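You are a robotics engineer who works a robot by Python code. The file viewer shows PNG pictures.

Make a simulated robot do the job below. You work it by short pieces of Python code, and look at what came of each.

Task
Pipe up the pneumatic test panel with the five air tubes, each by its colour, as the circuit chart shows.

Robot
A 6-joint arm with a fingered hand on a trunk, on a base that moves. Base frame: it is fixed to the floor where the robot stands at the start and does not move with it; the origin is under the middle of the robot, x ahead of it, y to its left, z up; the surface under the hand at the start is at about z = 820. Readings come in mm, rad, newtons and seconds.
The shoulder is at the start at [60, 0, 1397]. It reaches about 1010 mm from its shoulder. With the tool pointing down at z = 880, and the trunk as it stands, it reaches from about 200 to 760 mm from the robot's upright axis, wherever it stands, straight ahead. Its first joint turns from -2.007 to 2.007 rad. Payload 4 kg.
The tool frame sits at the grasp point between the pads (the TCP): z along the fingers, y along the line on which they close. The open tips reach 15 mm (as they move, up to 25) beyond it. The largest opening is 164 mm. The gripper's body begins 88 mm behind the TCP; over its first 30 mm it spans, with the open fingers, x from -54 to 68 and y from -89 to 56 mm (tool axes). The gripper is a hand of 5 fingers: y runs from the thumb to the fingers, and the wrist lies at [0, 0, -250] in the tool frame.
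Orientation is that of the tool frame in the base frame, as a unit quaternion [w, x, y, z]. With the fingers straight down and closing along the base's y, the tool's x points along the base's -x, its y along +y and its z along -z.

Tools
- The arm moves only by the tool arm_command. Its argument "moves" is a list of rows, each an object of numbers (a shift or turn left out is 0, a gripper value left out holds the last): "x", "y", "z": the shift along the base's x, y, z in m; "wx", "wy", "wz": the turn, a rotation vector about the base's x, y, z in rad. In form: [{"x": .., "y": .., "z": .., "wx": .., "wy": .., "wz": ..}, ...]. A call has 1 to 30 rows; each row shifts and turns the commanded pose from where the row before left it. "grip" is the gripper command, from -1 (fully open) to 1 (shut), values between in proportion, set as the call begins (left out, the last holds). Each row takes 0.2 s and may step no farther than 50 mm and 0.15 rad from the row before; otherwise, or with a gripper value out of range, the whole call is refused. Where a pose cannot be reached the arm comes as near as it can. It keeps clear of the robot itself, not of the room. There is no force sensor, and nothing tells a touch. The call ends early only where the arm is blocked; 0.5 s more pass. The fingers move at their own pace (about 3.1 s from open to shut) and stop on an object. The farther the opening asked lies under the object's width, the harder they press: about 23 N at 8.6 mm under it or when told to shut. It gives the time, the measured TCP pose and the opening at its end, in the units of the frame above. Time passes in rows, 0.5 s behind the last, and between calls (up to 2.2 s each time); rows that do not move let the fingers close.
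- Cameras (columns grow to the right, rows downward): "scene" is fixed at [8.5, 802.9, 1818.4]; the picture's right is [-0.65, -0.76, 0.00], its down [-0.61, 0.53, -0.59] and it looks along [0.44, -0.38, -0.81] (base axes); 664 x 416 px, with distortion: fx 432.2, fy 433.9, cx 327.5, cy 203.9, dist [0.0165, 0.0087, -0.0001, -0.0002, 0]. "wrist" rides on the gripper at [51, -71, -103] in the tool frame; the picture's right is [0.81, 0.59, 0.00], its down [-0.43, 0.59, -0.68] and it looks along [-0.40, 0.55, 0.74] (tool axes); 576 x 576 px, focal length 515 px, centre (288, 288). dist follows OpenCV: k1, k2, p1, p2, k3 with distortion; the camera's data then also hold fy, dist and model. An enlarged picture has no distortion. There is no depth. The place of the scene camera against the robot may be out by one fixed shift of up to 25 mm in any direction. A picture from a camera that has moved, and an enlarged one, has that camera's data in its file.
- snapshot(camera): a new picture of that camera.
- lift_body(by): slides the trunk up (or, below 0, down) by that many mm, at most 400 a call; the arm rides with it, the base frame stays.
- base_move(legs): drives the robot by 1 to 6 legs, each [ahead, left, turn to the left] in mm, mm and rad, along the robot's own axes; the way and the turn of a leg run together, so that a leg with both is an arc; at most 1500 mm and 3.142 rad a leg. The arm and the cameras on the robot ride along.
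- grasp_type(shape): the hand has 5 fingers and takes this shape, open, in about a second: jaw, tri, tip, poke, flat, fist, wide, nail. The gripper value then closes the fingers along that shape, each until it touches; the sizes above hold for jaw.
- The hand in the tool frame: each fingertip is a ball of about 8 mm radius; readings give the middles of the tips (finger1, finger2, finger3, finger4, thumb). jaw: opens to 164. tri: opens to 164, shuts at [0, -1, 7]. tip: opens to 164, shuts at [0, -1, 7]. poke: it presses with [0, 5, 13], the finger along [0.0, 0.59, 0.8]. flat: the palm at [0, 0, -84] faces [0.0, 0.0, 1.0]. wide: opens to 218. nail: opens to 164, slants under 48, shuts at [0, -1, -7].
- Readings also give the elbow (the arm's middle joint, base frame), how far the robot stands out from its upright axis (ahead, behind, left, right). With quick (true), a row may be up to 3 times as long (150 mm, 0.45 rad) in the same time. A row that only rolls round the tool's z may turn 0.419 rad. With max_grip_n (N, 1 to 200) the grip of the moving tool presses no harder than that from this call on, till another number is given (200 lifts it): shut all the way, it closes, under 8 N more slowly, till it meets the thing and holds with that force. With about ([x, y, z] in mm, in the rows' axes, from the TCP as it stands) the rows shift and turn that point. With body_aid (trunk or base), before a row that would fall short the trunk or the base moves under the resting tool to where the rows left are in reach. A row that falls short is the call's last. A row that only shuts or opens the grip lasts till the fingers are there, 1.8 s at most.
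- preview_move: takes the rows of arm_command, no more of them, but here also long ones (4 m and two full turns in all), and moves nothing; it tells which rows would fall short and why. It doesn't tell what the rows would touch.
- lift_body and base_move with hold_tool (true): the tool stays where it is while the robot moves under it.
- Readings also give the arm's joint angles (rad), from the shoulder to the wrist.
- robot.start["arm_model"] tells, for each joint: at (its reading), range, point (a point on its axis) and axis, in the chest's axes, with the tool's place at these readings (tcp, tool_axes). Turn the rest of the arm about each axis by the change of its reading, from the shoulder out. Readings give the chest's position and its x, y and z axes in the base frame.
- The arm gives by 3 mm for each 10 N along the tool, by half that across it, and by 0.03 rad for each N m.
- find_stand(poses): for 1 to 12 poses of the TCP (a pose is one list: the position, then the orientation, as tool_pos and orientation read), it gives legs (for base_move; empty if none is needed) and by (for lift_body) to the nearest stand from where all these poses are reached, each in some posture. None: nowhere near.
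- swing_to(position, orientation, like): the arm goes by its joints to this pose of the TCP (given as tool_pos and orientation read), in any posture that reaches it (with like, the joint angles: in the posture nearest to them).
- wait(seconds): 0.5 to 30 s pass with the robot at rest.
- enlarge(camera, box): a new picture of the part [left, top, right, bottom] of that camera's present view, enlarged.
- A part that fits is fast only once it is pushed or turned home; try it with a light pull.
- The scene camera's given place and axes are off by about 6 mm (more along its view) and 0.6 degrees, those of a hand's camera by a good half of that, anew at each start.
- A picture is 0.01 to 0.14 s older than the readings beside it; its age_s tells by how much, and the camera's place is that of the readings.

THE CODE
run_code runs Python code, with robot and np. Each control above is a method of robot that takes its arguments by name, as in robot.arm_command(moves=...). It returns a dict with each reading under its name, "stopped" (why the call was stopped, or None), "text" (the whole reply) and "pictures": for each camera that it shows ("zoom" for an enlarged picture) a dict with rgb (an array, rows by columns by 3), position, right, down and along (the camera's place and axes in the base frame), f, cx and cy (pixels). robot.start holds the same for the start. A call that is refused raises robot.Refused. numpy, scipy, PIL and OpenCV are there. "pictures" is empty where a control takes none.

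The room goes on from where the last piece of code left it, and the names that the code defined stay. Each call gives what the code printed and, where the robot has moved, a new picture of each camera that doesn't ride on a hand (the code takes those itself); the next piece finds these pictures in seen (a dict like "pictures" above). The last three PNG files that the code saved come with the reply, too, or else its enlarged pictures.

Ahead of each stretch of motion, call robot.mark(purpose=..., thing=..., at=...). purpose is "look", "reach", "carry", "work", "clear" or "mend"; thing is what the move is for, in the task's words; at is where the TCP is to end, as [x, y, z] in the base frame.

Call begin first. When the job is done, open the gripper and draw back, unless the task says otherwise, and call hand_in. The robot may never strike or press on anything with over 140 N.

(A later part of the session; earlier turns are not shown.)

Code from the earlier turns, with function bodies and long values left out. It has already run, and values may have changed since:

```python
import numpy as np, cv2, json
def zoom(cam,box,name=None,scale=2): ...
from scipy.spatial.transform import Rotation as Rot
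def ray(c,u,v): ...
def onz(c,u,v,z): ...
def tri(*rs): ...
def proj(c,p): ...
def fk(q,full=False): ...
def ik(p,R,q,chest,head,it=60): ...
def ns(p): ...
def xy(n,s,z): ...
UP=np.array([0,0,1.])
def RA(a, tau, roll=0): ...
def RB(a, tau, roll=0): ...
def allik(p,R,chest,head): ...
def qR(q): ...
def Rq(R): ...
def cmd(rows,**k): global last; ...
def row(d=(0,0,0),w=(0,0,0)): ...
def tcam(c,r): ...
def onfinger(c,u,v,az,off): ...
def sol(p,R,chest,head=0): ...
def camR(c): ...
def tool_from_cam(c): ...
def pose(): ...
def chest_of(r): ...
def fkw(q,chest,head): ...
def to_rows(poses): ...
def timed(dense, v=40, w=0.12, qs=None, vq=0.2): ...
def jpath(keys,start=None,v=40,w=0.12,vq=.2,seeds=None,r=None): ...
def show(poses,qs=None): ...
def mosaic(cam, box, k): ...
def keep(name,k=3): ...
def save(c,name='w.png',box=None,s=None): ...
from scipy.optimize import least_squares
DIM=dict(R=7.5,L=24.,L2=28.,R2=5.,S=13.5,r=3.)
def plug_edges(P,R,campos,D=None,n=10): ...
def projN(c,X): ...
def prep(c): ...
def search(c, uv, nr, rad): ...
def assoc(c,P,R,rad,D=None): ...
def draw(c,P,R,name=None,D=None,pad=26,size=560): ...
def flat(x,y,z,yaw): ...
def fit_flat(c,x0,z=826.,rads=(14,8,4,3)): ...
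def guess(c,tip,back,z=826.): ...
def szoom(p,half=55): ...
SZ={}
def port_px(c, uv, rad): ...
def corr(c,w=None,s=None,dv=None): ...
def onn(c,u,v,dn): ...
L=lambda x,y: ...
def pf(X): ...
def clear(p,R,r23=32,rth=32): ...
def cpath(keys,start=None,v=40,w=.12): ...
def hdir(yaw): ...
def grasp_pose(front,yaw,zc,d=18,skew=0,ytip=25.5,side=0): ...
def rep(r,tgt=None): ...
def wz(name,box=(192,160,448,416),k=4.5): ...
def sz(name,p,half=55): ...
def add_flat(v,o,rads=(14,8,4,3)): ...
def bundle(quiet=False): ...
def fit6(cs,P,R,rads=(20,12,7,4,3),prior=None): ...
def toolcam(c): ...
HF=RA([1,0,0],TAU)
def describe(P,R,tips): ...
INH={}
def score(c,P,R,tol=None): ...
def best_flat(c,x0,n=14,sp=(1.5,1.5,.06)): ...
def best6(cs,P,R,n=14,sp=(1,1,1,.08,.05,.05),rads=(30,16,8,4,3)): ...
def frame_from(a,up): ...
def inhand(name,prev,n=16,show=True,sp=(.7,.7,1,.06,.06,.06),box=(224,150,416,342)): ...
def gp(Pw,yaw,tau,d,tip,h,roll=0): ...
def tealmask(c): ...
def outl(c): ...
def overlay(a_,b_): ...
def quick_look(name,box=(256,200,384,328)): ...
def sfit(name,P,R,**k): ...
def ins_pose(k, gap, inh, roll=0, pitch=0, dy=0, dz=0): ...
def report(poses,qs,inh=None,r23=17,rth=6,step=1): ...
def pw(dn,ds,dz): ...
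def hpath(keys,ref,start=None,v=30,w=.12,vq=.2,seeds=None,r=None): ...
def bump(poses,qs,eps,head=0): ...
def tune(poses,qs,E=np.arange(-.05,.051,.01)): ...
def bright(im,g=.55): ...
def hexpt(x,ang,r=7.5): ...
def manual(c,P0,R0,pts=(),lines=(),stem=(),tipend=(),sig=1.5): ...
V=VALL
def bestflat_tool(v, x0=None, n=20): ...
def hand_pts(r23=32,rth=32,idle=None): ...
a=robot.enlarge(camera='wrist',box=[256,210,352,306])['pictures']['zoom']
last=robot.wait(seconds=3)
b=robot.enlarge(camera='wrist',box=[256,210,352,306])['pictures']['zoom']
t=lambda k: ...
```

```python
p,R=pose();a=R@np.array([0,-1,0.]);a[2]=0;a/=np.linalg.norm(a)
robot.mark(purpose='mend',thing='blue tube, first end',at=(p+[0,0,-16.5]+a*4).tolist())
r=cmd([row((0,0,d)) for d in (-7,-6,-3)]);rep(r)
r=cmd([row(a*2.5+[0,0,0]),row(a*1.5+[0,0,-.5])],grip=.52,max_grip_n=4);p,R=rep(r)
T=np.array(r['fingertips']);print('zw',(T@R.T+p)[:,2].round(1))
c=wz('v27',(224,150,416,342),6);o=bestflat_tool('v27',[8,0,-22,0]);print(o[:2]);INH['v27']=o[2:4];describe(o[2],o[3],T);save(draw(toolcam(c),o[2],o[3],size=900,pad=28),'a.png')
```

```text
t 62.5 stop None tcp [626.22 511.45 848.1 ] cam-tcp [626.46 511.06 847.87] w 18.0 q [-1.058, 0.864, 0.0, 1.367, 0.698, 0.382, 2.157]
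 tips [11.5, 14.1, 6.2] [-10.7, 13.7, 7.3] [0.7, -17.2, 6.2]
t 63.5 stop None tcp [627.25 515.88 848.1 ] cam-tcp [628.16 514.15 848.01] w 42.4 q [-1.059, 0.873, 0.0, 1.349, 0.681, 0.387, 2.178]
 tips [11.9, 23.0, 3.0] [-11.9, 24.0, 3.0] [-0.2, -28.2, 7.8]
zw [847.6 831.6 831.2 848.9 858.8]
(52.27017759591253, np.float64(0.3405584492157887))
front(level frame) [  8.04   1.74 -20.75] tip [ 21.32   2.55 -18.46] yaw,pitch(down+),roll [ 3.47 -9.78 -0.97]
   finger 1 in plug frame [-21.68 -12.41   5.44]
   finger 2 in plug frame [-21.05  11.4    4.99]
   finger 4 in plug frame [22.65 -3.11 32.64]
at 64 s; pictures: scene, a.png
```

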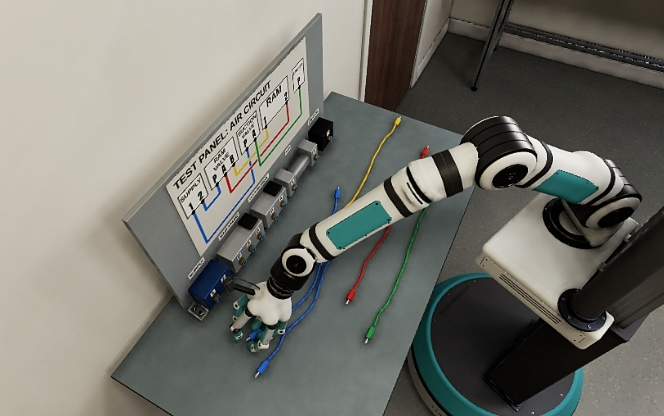

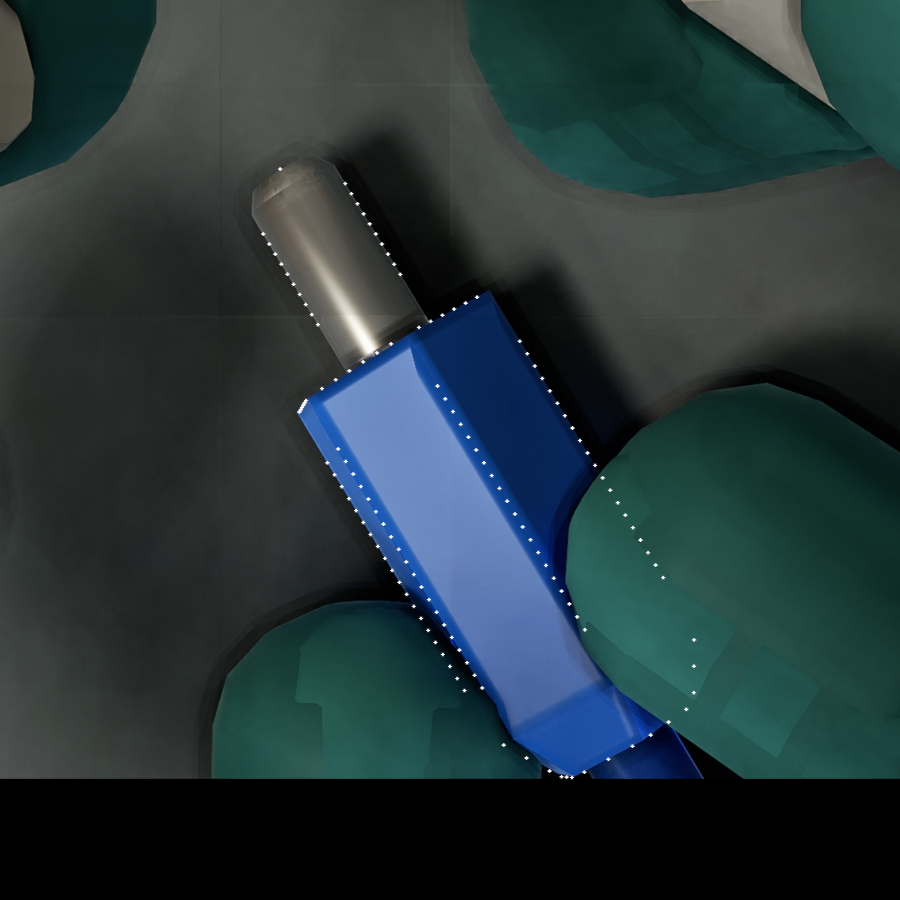

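```python
def look_flat(name,x0=(8,0,-22,0),box=(232,170,424,362),show=True):
    c=wz(name,box,6);o=bestflat_tool(name,list(x0));INH[name]=o[2:4];print('fit',np.round(o[:2],2));describe(o[2],o[3],c['tips'])
    if show: save(draw(toolcam(c),o[2],o[3],size=900,pad=28),'a.png')
    return o[2:4]
def zw():
    p,R=pose();return (np.array(last['fingertips'])@R.T+p)[:,2].round(1)
r=cmd([row((0,0,5))]);rep(r);print(zw());look_flat('v28',(5,1.7,-25,.06))
```

```text
t 64.2 stop None tcp [629.7  515.01 854.  ] cam-tcp [628.9  515.56 855.82] w 40.2 q [-1.061, 0.866, 0.0, 1.346, 0.665, 0.396, 2.196]
 tips [13.1, 26.6, 6.6] [-12.4, 26.7, 7.1] [-0.2, -28.2, 7.8]
[855.4 834.4 834.1 855.5 866.6]
fit [67.36  0.14]
front(level frame) [  8.02   1.23 -25.6 ] tip [ 21.31   1.8  -23.29] yaw,pitch(down+),roll [ 2.46 -9.85 -0.71]
   finger 1 in plug frame [-21.33 -13.46   5.2 ]
   finger 2 in plug frame [-20.03  12.01   4.87]
   finger 4 in plug frame [23.6  -2.22 37.39]
at 64 s; pictures: scene, a.png
```

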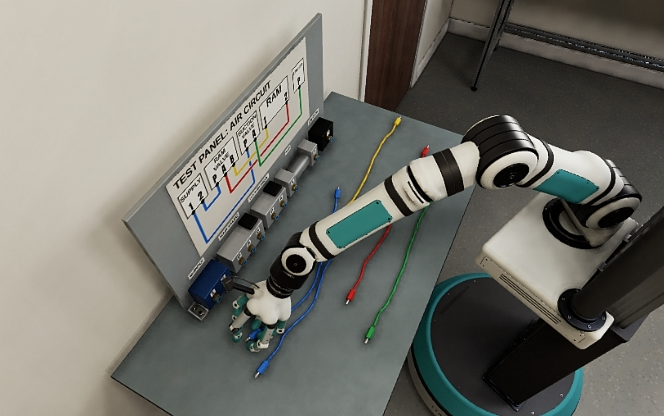

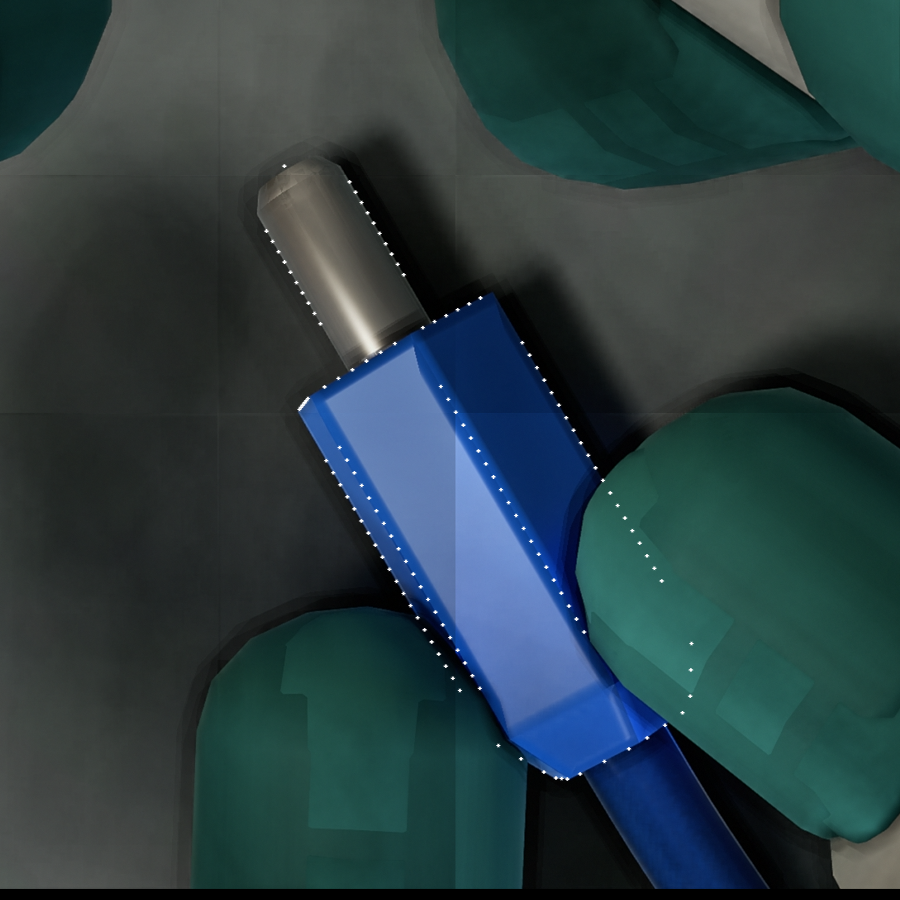

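```python
r=cmd([row()],grip=.44);rep(r);print(r['fingertips'],zw());look_flat('v29',(8,1.2,-25.6,.04))
```

```text
t 64.8 stop None tcp [629.83 515.06 853.8 ] cam-tcp [629.14 515.64 855.63] w 45.6 q [-1.061, 0.866, 0.0, 1.346, 0.667, 0.394, 2.194]
 tips [19.0, 24.3, 7.0] [-18.0, 26.3, 7.7] [0.3, -31.6, 6.6]
[[29.6, -9.1, 6.4], [19.0, 24.3, 7.0], [-18.0, 26.3, 7.7], [-28.7, -9.0, 6.0], [0.3, -31.6, 6.6]] [855.9 835.3 833.7 856.4 869.5]
fit [81.88  0.1 ]
front(level frame) [  8.07   1.34 -25.46] tip [ 21.37   1.87 -23.15] yaw,pitch(down+),roll [ 2.26 -9.82 -0.68]
   finger 1 in plug frame [-19.52 -19.63   6.1 ]
   finger 2 in plug frame [-19.25  17.4    4.52]
   finger 4 in plug frame [25.47 -2.84 40.28]
at 65 s; pictures: scene, a.png
```

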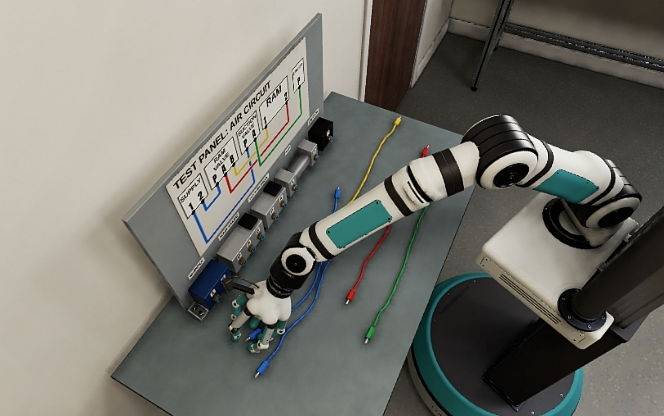

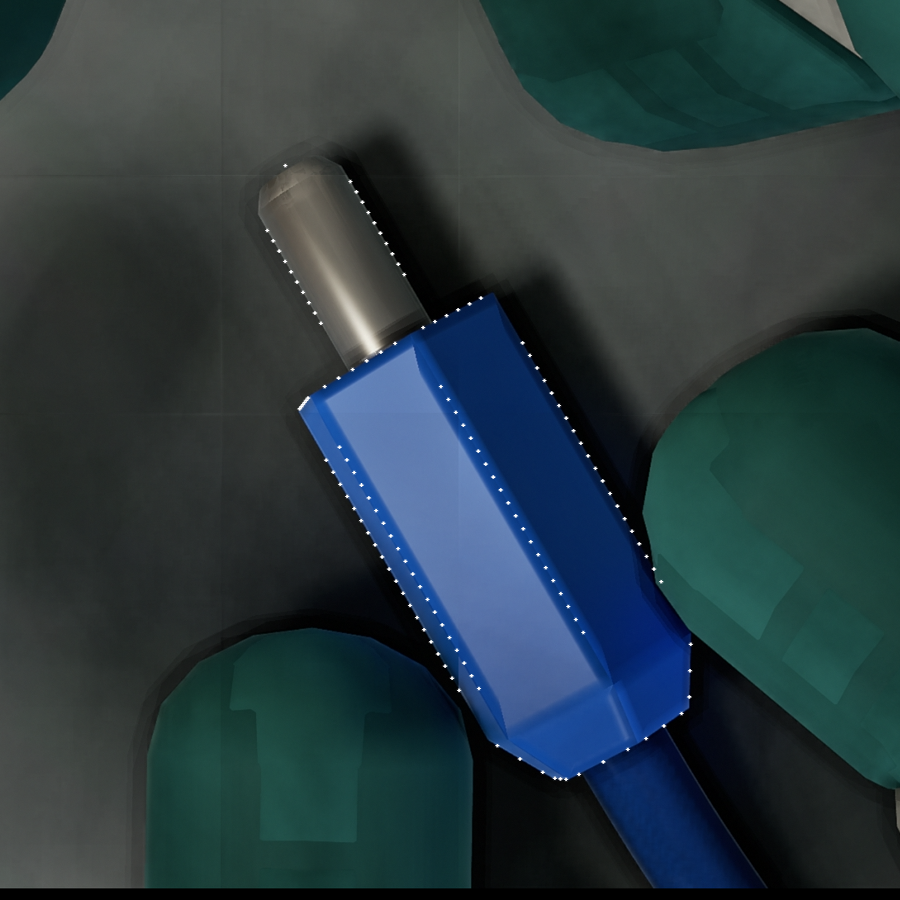

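```python
p,R=pose();a=R@INH['v29'][1][:,0];a[2]=0;a/=np.linalg.norm(a);l=np.cross(UP,a)
robot.mark(purpose='reach',thing='blue tube, first end',at=(p+[0,0,-4.5]).tolist())
r=cmd([row(-a*1.5+l*1.0+[0,0,-4.5])]);rep(r);print(zw());look_flat('v30',(8,0.3,-21,.04))
```

```text
t 65.6 stop None tcp [626.17 515.88 849.6 ] cam-tcp [626.63 513.5  849.94] w 45.9 q [-1.063, 0.869, 0.0, 1.354, 0.682, 0.386, 2.178]
 tips [18.1, 24.9, 5.9] [-18.1, 25.1, 7.3] [0.3, -31.6, 6.6]
[850.2 830.1 829.1 850.7 863.7]
fit [80.18  0.12]
front(level frame) [  8.24  -0.41 -20.78] tip [ 21.53   0.11 -18.47] yaw,pitch(down+),roll [ 2.24 -9.86 -0.69]
   finger 1 in plug frame [-21.51 -16.89   2.06]
   finger 2 in plug frame [-19.43  19.26   1.02]
   finger 4 in plug frame [24.61 -1.03 35.7 ]
at 66 s; pictures: scene, a.png
```

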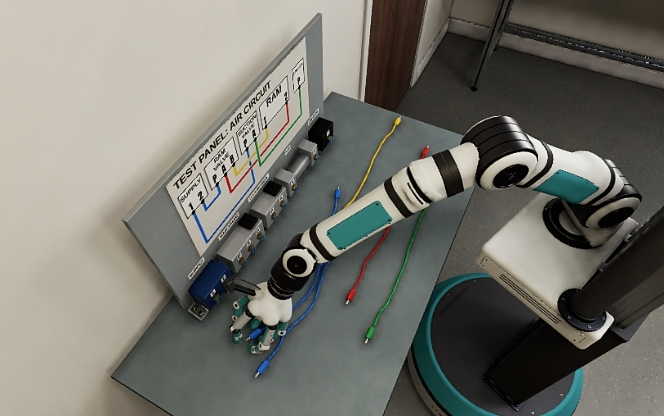

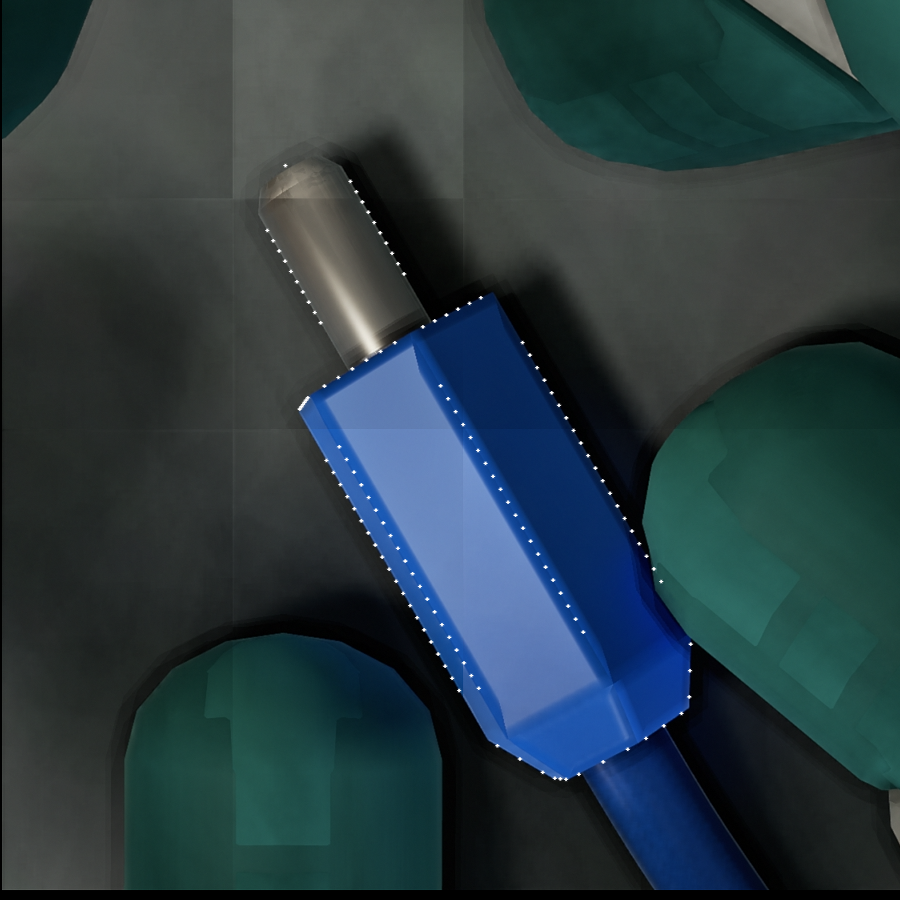

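```python
p,R=pose()
r=cmd([row(-a*b-l*s_+[0,0,-d]) for d,b,s_ in((2.6,2.6,.8),(2.2,2.4,0),(1.6,1.8,0),(1.0,1.0,0),(.7,.6,0))],grip=.9,max_grip_n=4);rep(r);print(r['fingertips'],zw())
c=wz('v31',(224,160,416,352),6);save(c,'a.png',s=.8)
```

```text
t 67.0 stop None tcp [622.16 506.72 841.6 ] cam-tcp [623.55 504.56 841.7 ] w 12.4 q [-1.054, 0.862, 0.0, 1.391, 0.74, 0.367, 2.112]
 tips [12.5, 10.3, 6.7] [-12.0, 9.2, 7.1] [0.2, -11.1, 5.3]
[[10.2, -2.6, 5.0], [12.5, 10.3, 6.7], [-12.0, 9.2, 7.1], [-12.3, -4.2, 3.4], [0.2, -11.1, 5.3]] [839.2 830.1 830.6 841.6 844.2]
at 67 s; pictures: scene, a.png
```

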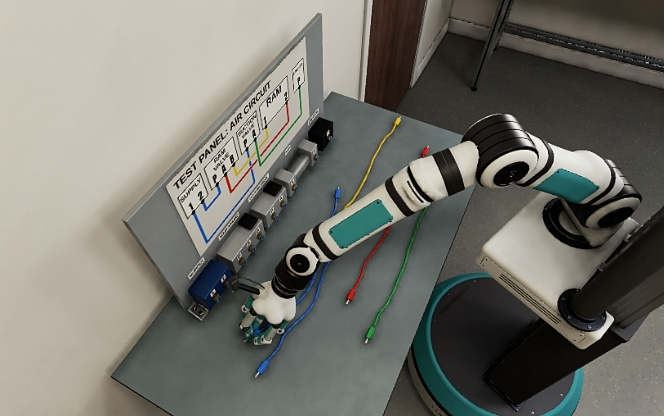

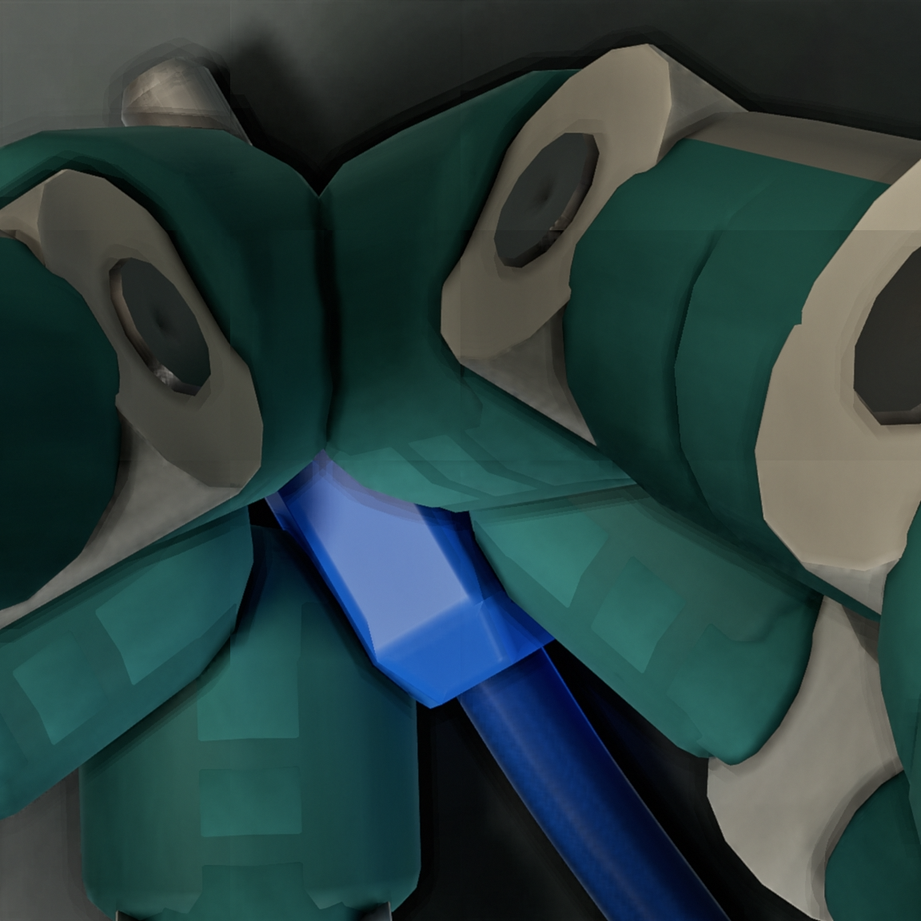

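```python
p,R=pose()
robot.mark(purpose='carry',thing='blue tube, first end',at=(p+[0,0,25]).tolist())
r=cmd([row((0,0,d)) for d in (4,6,7,8)]);rep(r);print(r['fingertips'],zw())
c=wz('v32',(224,160,416,352),6);save(c,'a.png',s=.8)
z=sz('s32',np.array(r['tool_pos']),40);save(z,'b.png',s=1.5)
```

```text
t 68.2 stop None tcp [625.11 504.67 865.3 ] cam-tcp [623.9  504.81 865.23] w 11.8 q [-1.052, 0.822, 0.0, 1.391, 0.679, 0.396, 2.176]
 tips [12.5, 10.3, 6.7] [-12.0, 9.2, 7.1] [0.1, -10.1, 5.2]
[[10.2, -2.6, 5.0], [12.5, 10.3, 6.7], [-12.0, 9.2, 7.1], [-10.8, -3.7, 5.3], [0.1, -10.1, 5.2]] [862.7 853.6 854.1 863.3 867.2]
at 68 s; pictures: scene, a.png, b.png
```

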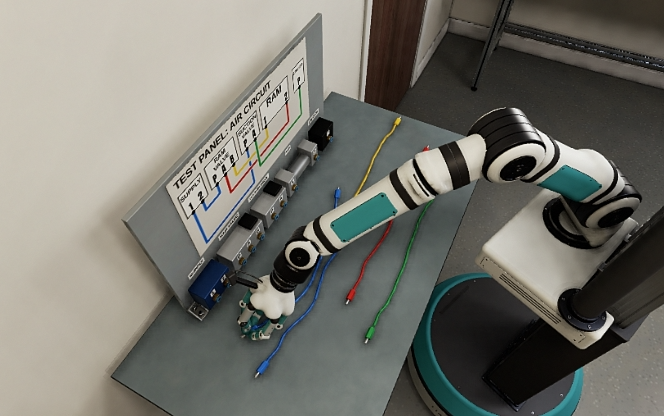

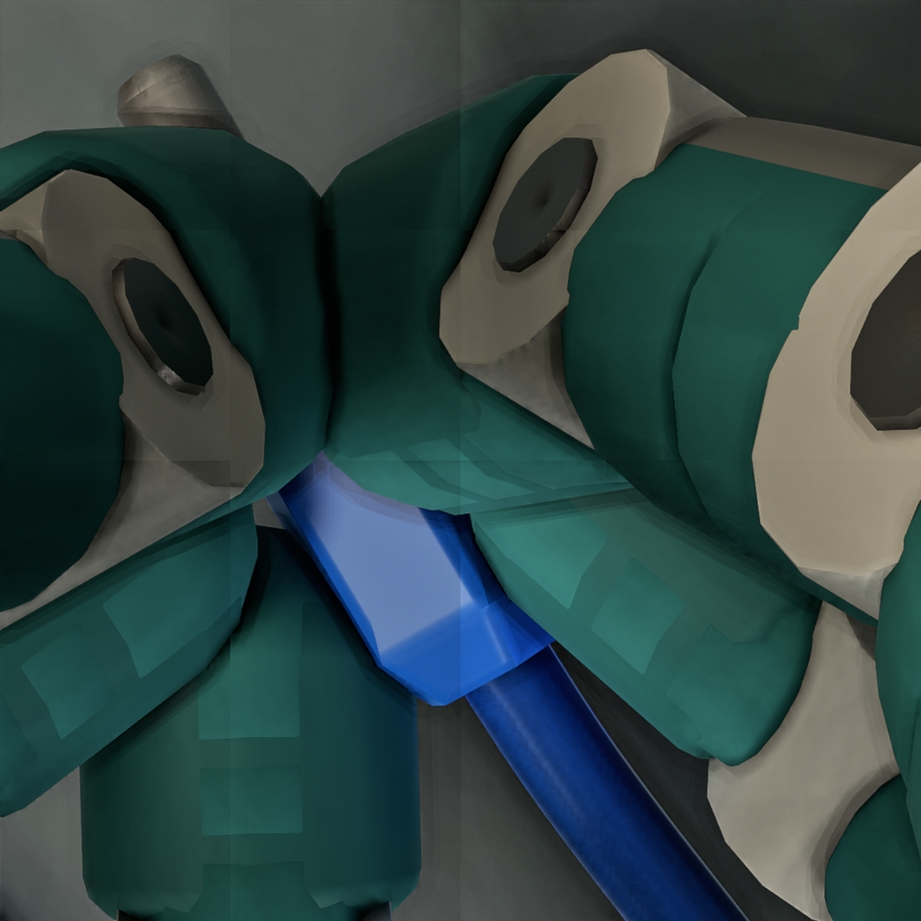

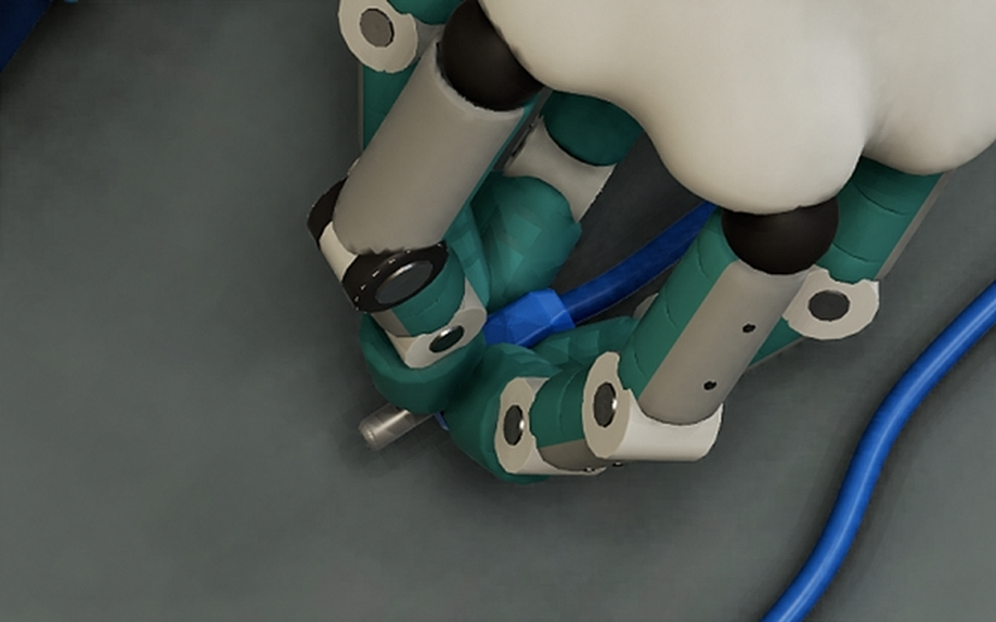

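```python
o=bestflat_tool('v31',[16,0,-11.5,.05],n=25);print(np.round(o[:2],2));INH['v31']=o[2:4];describe(o[2],o[3],V['v31']['tips']);A=draw(toolcam(V['v31']),o[2],o[3],size=700,pad=26)
o=bestflat_tool('v32',[16,0,-11.5,.05],n=25);print(np.round(o[:2],2));INH['v32']=o[2:4];describe(o[2],o[3],V['v32']['tips']);B=draw(toolcam(V['v32']),o[2],o[3],size=700,pad=26)
save(np.hstack([A,B]),'a.png',s=1)
p,R=tool_from_cam(V['v32']);save(draw(corr(SZ['s32']),p+R@o[2],R@o[3],size=700),'b.png')
```

```text
[18.73  0.38]
front(level frame) [ 13.11   2.51 -18.31] tip [ 26.39   3.07 -16.  ] yaw,pitch(down+),roll [ 2.42 -9.86 -0.79]
   finger 1 in plug frame [-14.56 -14.47   8.63]
   finger 2 in plug frame [-12.42   9.96   9.13]
   finger 4 in plug frame [ 2.16 -2.95 22.74]
[17.69  0.64]
front(level frame) [ 20.21   5.26 -23.54] tip [ 33.51   5.68 -21.24] yaw,pitch(down+),roll [ 1.83 -9.83 -0.72]
   finger 1 in plug frame [-20.6  -17.22  14.97]
   finger 2 in plug frame [-18.71   7.23  15.49]
   finger 4 in plug frame [-4.87 -5.41 28.57]
at 68 s; pictures: a.png, b.png
```

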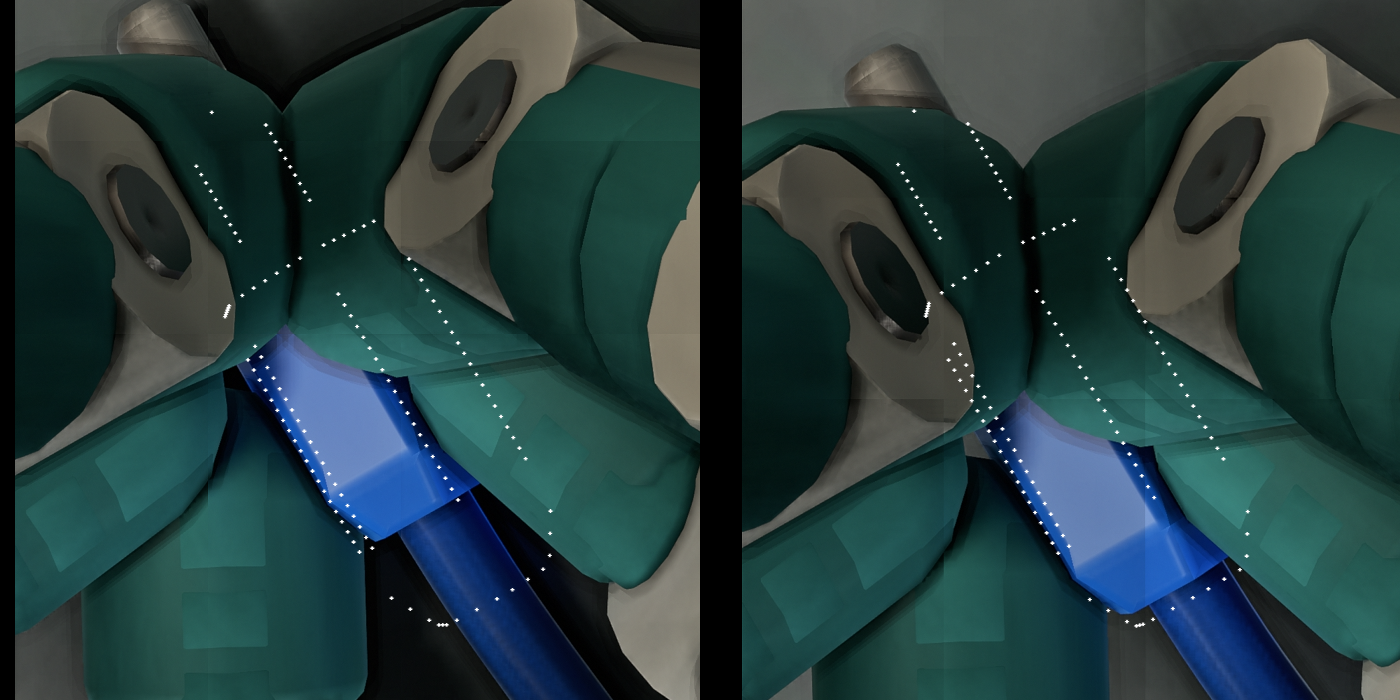

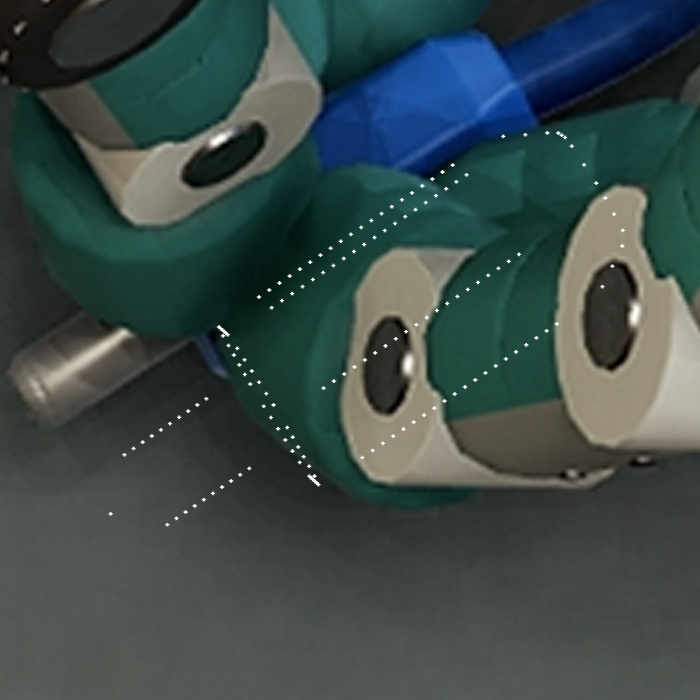

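```python
HUE={'blue':(205,245),'red':(345,15),'yellow':(35,65),'green':(105,150)}
COL=['blue']
def masks(c):
    if 'mk' not in c:
        h=cv2.cvtColor(cv2.GaussianBlur(c['rgb'],(0,0),1.2).astype(np.float32)/255,cv2.COLOR_RGB2HSV);lo,hi=HUE[COL[0]]
        inh=((h[...,0]>lo)&(h[...,0]<hi)) if lo<hi else ((h[...,0]>lo)|(h[...,0]<hi))
        plug=inh&(h[...,1]>.25)&(h[...,2]>.12);teal=(h[...,0]>152)&(h[...,0]<200)&(h[...,1]>.42)
        c['mk']=(plug,teal)
    return c['mk']
def edges2(P,R,cp):
    D=DIM;c=R.T@(cp-P);ang=np.radians(np.arange(7)*60.);ring=lambda x,r: np.c_[np.full(7,x),r*np.cos(ang),r*np.sin(ang)]
    A,B,C=ring(0,D['R']),ring(-D['L'],D['R']),ring(-D['L2'],D['R2'])
    def vis(a,b,cc):
        nn=np.cross(b-a,cc-a);m=(a+b+cc)/3
        return np.sign(nn@(m-[-12,0,0]))*(nn@(c-m))>0
    side=[vis(A[i],A[i+1],B[i]) for i in range(6)];tap=[vis(B[i],B[i+1],C[i]) for i in range(6)];fr=c[0]>0;bk=c[0]<-D['L2'];E=[]
    for i in range(6):
        if side[i]!=side[i-1]: E.append((A[i],B[i],24,1.,0))
        if side[i]!=fr: E.append((A[i],A[i+1],6,1.,0))
        if side[i]!=tap[i]: E.append((B[i],B[i+1],6,1.,0))
        if tap[i]!=tap[i-1]: E.append((B[i],C[i],6,1.,0))
        if tap[i]!=bk: E.append((C[i],C[i+1],7,1.,0))
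    d=np.hypot(c[1],c[2]);a0=np.arctan2(c[2],c[1]);da=np.arccos(3/d)
    for sg in(-1,1):
        v=np.array([0,np.cos(a0+sg*da),np.sin(a0+sg*da)])*3;E.append((v+[1,0,0],v+[TIP[0],0,0],22,1.,1))
    th=np.linspace(0,2*np.pi,25);rg=np.c_[np.full(25,TIP[1]),TIP[2]*np.cos(th),TIP[2]*np.sin(th)];sgn=1 if c[0]<TIP[1] else -1
    for i in range(24):
        if sgn*((rg[i]+rg[i+1])[1:]@c[1:])/(2*TIP[2]*d)>.55: E.append((rg[i],rg[i+1],1,1.,1))
    o=[]
    for a,b,m,w_,kind in E:
        for t in (np.linspace(.1,.9,m) if m>1 else [.5]): o.append(np.r_[a+(b-a)*t,(b-a)/np.linalg.norm(b-a),w_,kind])
    return np.array(o)
TIP=[12.2,13.5,2.1]
def assoc2(c,P,R,rad):
    E=edges2(P,R,c['position']);X=E[:,:3];uv=projN(c,X@R.T+P);t=projN(c,(X+E[:,3:6]*.1)@R.T+P)-uv;t/=np.linalg.norm(t,axis=1)[:,None];nr=np.c_[-t[:,1],t[:,0]]
    ctr=np.c_[np.where(E[:,7]>0,np.minimum(X[:,0],10),np.clip(X[:,0],-22,-6)),np.zeros((len(X),2))];nr*=np.sign(((uv-projN(c,ctr@R.T+P))*nr).sum(1))[:,None]
    d,g,_=search(c,uv,nr,rad);m=uv+nr*d[:,None];plug,teal=masks(c);H,W=plug.shape;k=c['f']/((P-c['position'])@c['along'])/21
    at=lambda M,q:M[np.clip(q[:,1].astype(int),0,H-1),np.clip(q[:,0].astype(int),0,W-1)]
    body=at(plug,m-nr*5*k)|at(plug,m-nr*12*k)&~at(teal,m-nr*4*k)
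    tl=np.zeros(len(X),bool)
    for s_ in(-25,-12,-4,4,12): tl|=at(teal,m+nr*s_*k)
    ok=np.where(E[:,7]>0,~tl&(c.get('stemmin',0)<X[:,0]),body)&(g>1.2)&(uv.min(1)>3)&(uv[:,0]<W-3)&(uv[:,1]<H-3)
    return X[ok],m[ok],nr[ok],np.clip(g/5,.3,1)[ok],g[ok]
def fit_held(cs,P,R,sp=(2,1.5,1.5,.12,.08,.1),rads=(24,14,8,5,4),P0=None,R0=None,extra=None):
    P0=P if P0 is None else P0;R0=R if R0 is None else R0;piv=np.array([-19,0,0.])
    mk=lambda x:(lambda Rr:(P0+R0@(x[:3]+piv)-Rr@piv,Rr))(R0@Rot.from_rotvec(x[3:]).as_matrix())
    x=np.r_[R0.T@(P+R@piv-P0)-piv,Rot.from_matrix(R0.T@R).as_rotvec()]
    for rad in rads:
        A=[assoc2(c,*mk(x),max(2,rad*c['f']/((P-c['position'])@c['along'])/21)) for c in cs]
        def f(y):
            P2,R2=mk(y);return np.concatenate([((projN(c,X@R2.T+P2)-m)*nr).sum(1)*w_/1.5 for c,(X,m,nr,w_,g) in zip(cs,A)]+[y/np.array(sp)*1.5]+([extra(P2,R2)] if extra else []))
        o=least_squares(f,x,loss='cauchy',x_scale=[1,1,1,.05,.05,.05]);x=o.x
    n=sum(len(a[0]) for a in A);res=o.fun[:n];sc=float(np.exp(-res**2).sum())
    return mk(x)+(sc,n,np.sqrt(np.diag(np.linalg.pinv(o.jac.T@o.jac))))
def draw2(c,P,R,size=800,pad=25):
    E=edges2(P,R,c['position']);X,m,nr,w_,g=assoc2(c,P,R,4);mid=projN(c,(P-R[:,0]*7)[None])[0];s=pad*c['f']/((P-c['position'])@c['along']);k=size/(2*s)
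    M=np.array([[k,0,-k*(mid[0]-s)+.5*(k-1)],[0,k,-k*(mid[1]-s)+.5*(k-1)]]);im=cv2.warpAffine(c['rgb'],M,(size,size),flags=cv2.INTER_CUBIC);im=(255*(im/255.)**.75).astype(np.uint8)
    for Y,col in((E[:,:3],(255,255,255)),(X,(255,60,255))):
        for p in (projN(c,Y@R.T+P)-(mid-s))*k-.5: cv2.circle(im,tuple((p*16).astype(int)),20,col,-1,cv2.LINE_AA,4)
    return im
def two_pts(c,tip,rear,P0,R0):
    piv=np.array([-19,0,0.]);mk=lambda x:(lambda Rr:(P0+R0@(x[:3]+piv)-Rr@piv,Rr))(R0@Rot.from_rotvec(x[3:]).as_matrix())
    def f(x):
        P,R=mk(x);return np.r_[(projN(c,np.array([[13.5,0,0],hexpt(-28,60,5)])@R.T+P)-[tip,rear]).ravel()/4,x/np.array([4,2,1.5,.08,.05,.2])]
    return mk(least_squares(f,np.zeros(6)).x)
out=[]
for k in('v30','v31','v32'):
    c=toolcam(V[k]);P0,R0=INH['v30']
    if k!='v30': P0,R0=two_pts(c,np.array([158,78])/.8,np.array([434,706])/.8,HF.T@np.array([16,0,-11.5]),R0);c['stemmin']=8;describe(P0,R0,V[k]['tips'])
    o=fit_held([c],P0,R0);print(k,o[2:]);describe(o[0],o[1],V[k]['tips']);INH[k+'h']=o[:2];out.append(draw2(c,o[0],o[1]))
save(out[0],'a.png');save(np.hstack(out[1:]),'b.png',s=.9)
```

```text
v30 (131.29233247560649, 137, array([0.02, 0.05, 0.13, 0.01, 0.01, 0.  ]))
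front(level frame) [  8.24  -0.41 -20.78] tip [ 21.53   0.11 -18.47] yaw,pitch(down+),roll [ 2.24 -9.86 -0.69]
   finger 1 in plug frame [-21.51 -16.89   2.06]
   finger 2 in plug frame [-19.43  19.26   1.02]
   finger 4 in plug frame [24.61 -1.03 35.7 ]
front(level frame) [ 20.     1.74 -12.16] tip [ 33.38   2.3  -10.44] yaw,pitch(down+),roll [ 2.41 -7.34 -0.96]
   finger 1 in plug frame [-22.51 -13.34   2.74]
   finger 2 in plug frame [-20.39  11.08   3.41]
   finger 4 in plug frame [-6.42 -1.87 17.6 ]
v31 (23.70454753015964, 36, array([0.06, 0.25, 0.4 , 0.07, 0.02, 0.01]))
front(level frame) [ 20.     1.74 -12.16] tip [ 33.38   2.3  -10.44] yaw,pitch(down+),roll [ 2.41 -7.34 -0.96]
   finger 1 in plug frame [-22.51 -13.34   2.74]
   finger 2 in plug frame [-20.39  11.08   3.41]
   finger 4 in plug frame [-6.42 -1.87 17.6 ]
front(level frame) [ 20.     1.74 -12.16] tip [ 33.38   2.3  -10.44] yaw,pitch(down+),roll [ 2.41 -7.34 -0.96]
   finger 1 in plug frame [-22.51 -13.34   2.74]
   finger 2 in plug frame [-20.39  11.08   3.41]
   finger 4 in plug frame [-7.25 -1.73 17.04]
v32 (11.18253692558586, 34, array([0.11, 0.36, 0.71, 0.08, 0.04, 0.02]))
front(level frame) [ 20.     1.74 -12.16] tip [ 33.38   2.3  -10.44] yaw,pitch(down+),roll [ 2.41 -7.34 -0.96]
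   finger 1 in plug frame [-22.51 -13.34   2.74]
   finger 2 in plug frame [-20.39  11.08   3.41]
   finger 4 in plug frame [-7.25 -1.73 17.04]
at 68 s; pictures: a.png, b.png
```

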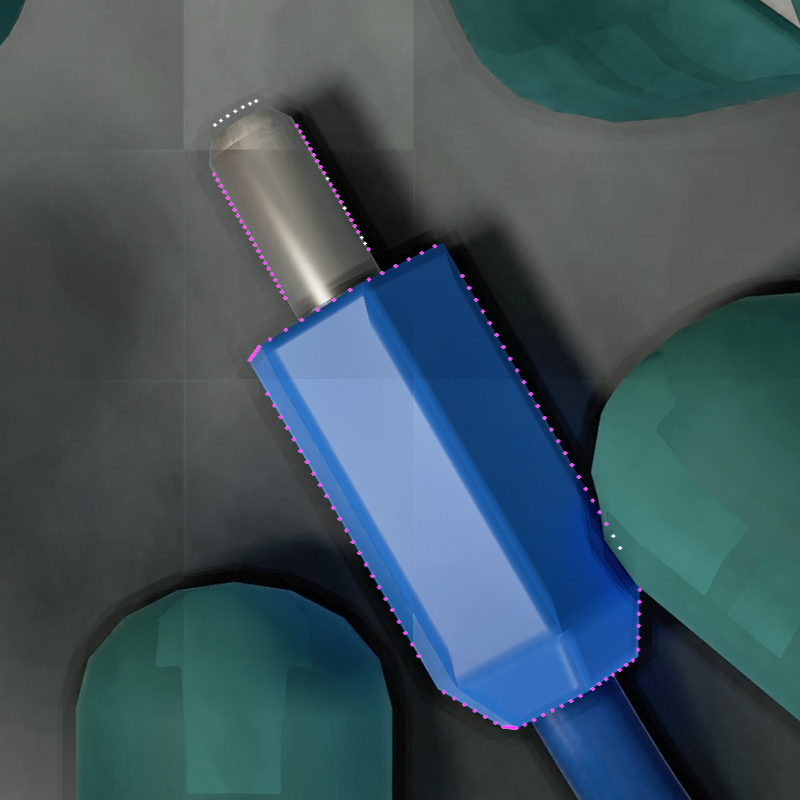

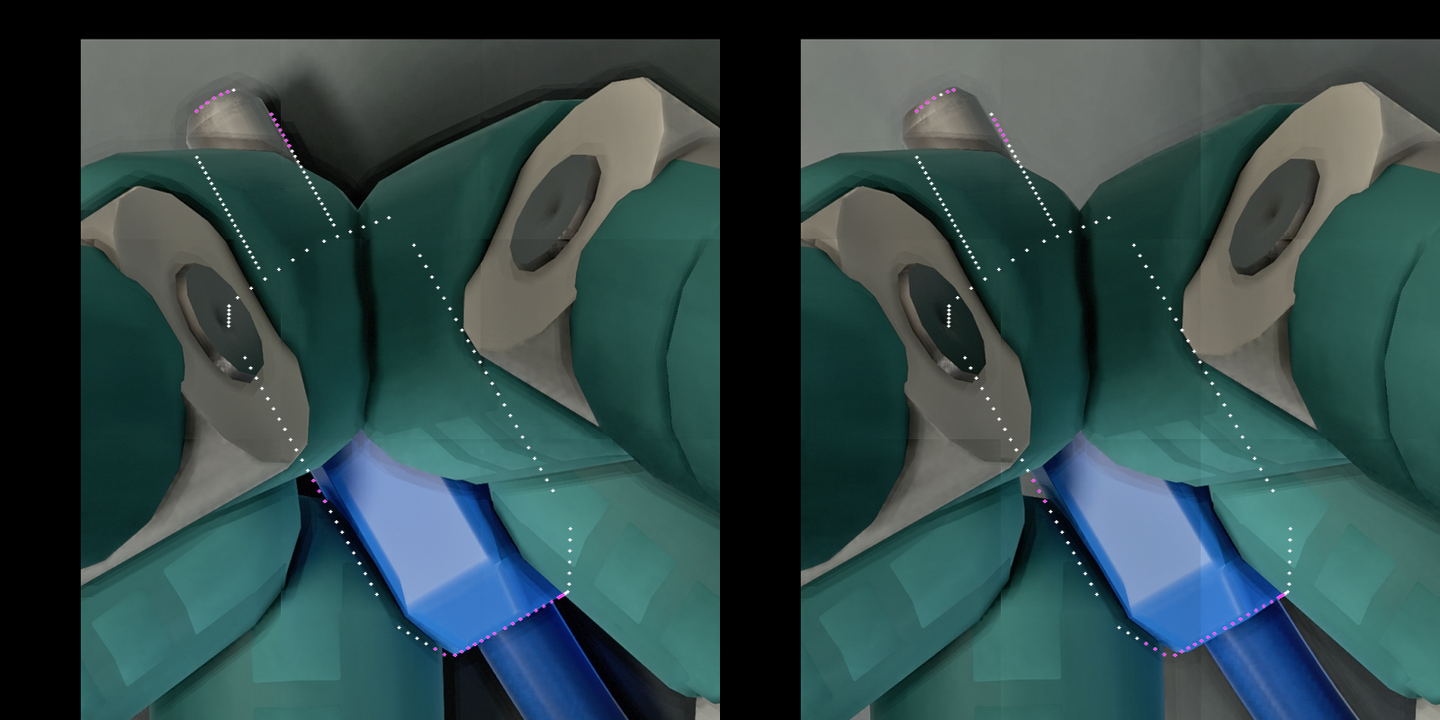

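```python
TIP=[12.2,13.3,2.0]
def assoc2(c,P,R,rad):
    E=edges2(P,R,c['position']);X=E[:,:3];uv=projN(c,X@R.T+P);t=projN(c,(X+E[:,3:6]*.1)@R.T+P)-uv;t/=np.linalg.norm(t,axis=1)[:,None];nr=np.c_[-t[:,1],t[:,0]]
    ctr=np.c_[np.where(E[:,7]>0,np.minimum(X[:,0],10),np.clip(X[:,0],-22,-6)),np.zeros((len(X),2))];nr*=np.sign(((uv-projN(c,ctr@R.T+P))*nr).sum(1))[:,None]
    d,g,_=search(c,uv,nr,rad);m=uv+nr*d[:,None];plug,teal=masks(c);H,W=plug.shape;k=c['f']/((P-c['position'])@c['along'])/21
    at=lambda M,q:M[np.clip(q[:,1].astype(int),0,H-1),np.clip(q[:,0].astype(int),0,W-1)]
    body=at(plug,m-nr*5*k)|at(plug,m-nr*12*k)&~at(teal,m-nr*4*k)
    tl=np.zeros(len(X),bool);to=tl.copy()
    for s_ in(-25,-12,-4,4,12): tl|=at(teal,m+nr*s_*k)
    for s_ in(3,8,16,26): to|=at(teal,m+nr*s_*k)
    ok=np.where(E[:,7]>0,~tl&(c.get('stemmin',0)<X[:,0]),body&(~to|(X[:,0]<-26.5)))&(g>.9)&(uv.min(1)>3)&(uv[:,0]<W-3)&(uv[:,1]<H-3)
    return X[ok],m[ok],nr[ok],np.clip(g/4,.4,1)[ok],g[ok]
def lsq(f,x,sc,**k):
    sc=np.array(sc,float);o=least_squares(lambda u:f(x+(u-1)*sc),np.ones(len(x)),**k);o.x=x+(o.x-1)*sc;o.jac=o.jac/sc;return o
def fit_held(cs,P,R,sp=(2,1.5,1.5,.12,.08,.1),rads=(14,8,5,4),P0=None,R0=None,extra=None):
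    P0=P if P0 is None else P0;R0=R if R0 is None else R0;piv=np.array([-19,0,0.])
    mk=lambda x:(lambda Rr:(P0+R0@(x[:3]+piv)-Rr@piv,Rr))(R0@Rot.from_rotvec(x[3:]).as_matrix())
    x=np.r_[R0.T@(P+R@piv-P0)-piv,Rot.from_matrix(R0.T@R).as_rotvec()]
    for rad in rads:
        A=[assoc2(c,*mk(x),max(2,rad*c['f']/((P-c['position'])@c['along'])/21)) for c in cs]
        def f(y):
            P2,R2=mk(y);return np.concatenate([((projN(c,X@R2.T+P2)-m)*nr).sum(1)*w_/1.5 for c,(X,m,nr,w_,g) in zip(cs,A)]+[y/np.array(sp)*1.5]+([extra(P2,R2)] if extra else []))
        o=lsq(f,x,[.3,.3,.3,.02,.02,.02],loss='soft_l1');x=o.x
    n=sum(len(a[0]) for a in A);res=o.fun[:n];sc=float(np.exp(-res**2).sum())
    return mk(x)+(round(sc,1),n,np.sqrt(np.diag(np.linalg.pinv(o.jac.T@o.jac))))
out=[]
for k in('v30','v31','v32'):
    c=toolcam(V[k]);P0,R0=INH['v30']
    if k!='v30': P0,R0=two_pts(c,np.array([158,78] if k=='v31' else [153,76])/.8,np.array([431,708] if k=='v31' else [437,706])/.8,HF.T@np.array([16,0,-11.5]),R0);c['stemmin']=8
    o=fit_held([c],P0,R0);print(k,o[2:]);describe(o[0],o[1],V[k]['tips']);INH[k+'h']=o[:2];out.append(draw2(c,o[0],o[1]))
save(np.hstack(out[1:]),'b.png',s=.9)
p,R=tool_from_cam(V['v32']);save(draw(corr(SZ['s32']),p+R@o[0],R@o[1],size=700),'a.png')
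```

```text
v30 (118.0, 132, array([0.02, 0.04, 0.12, 0.01, 0.01, 0.  ]))
front(level frame) [  8.28  -0.2  -21.39] tip [ 21.6    0.4  -19.31] yaw,pitch(down+),roll [ 2.6  -8.88 -0.34]
   finger 1 in plug frame [-21.6  -16.94   2.42]
   finger 2 in plug frame [-19.28  19.19   1.16]
   finger 4 in plug frame [24.03 -1.14 36.73]
v31 (32.9, 36, array([0.08, 0.15, 0.32, 0.04, 0.02, 0.01]))
front(level frame) [ 19.86   1.28 -11.19] tip [33.21  2.03 -9.36] yaw,pitch(down+),roll [ 3.22 -7.78  0.44]
   finger 1 in plug frame [-22.64 -12.5    2.27]
   finger 2 in plug frame [-20.17  11.9    2.28]
   finger 4 in plug frame [-6.28 -0.87 16.7 ]
v32 (36.1, 38, array([0.04, 0.21, 0.38, 0.02, 0.01, 0.01]))
front(level frame) [ 19.77   1.29 -10.72] tip [32.97  1.82 -7.93] yaw,pitch(down+),roll [  2.3  -11.93  -1.02]
   finger 1 in plug frame [-22.23 -12.95   3.05]
   finger 2 in plug frame [-20.14  11.48   3.59]
   finger 4 in plug frame [-5.92 -1.31 16.11]
at 68 s; pictures: b.png, a.png
```

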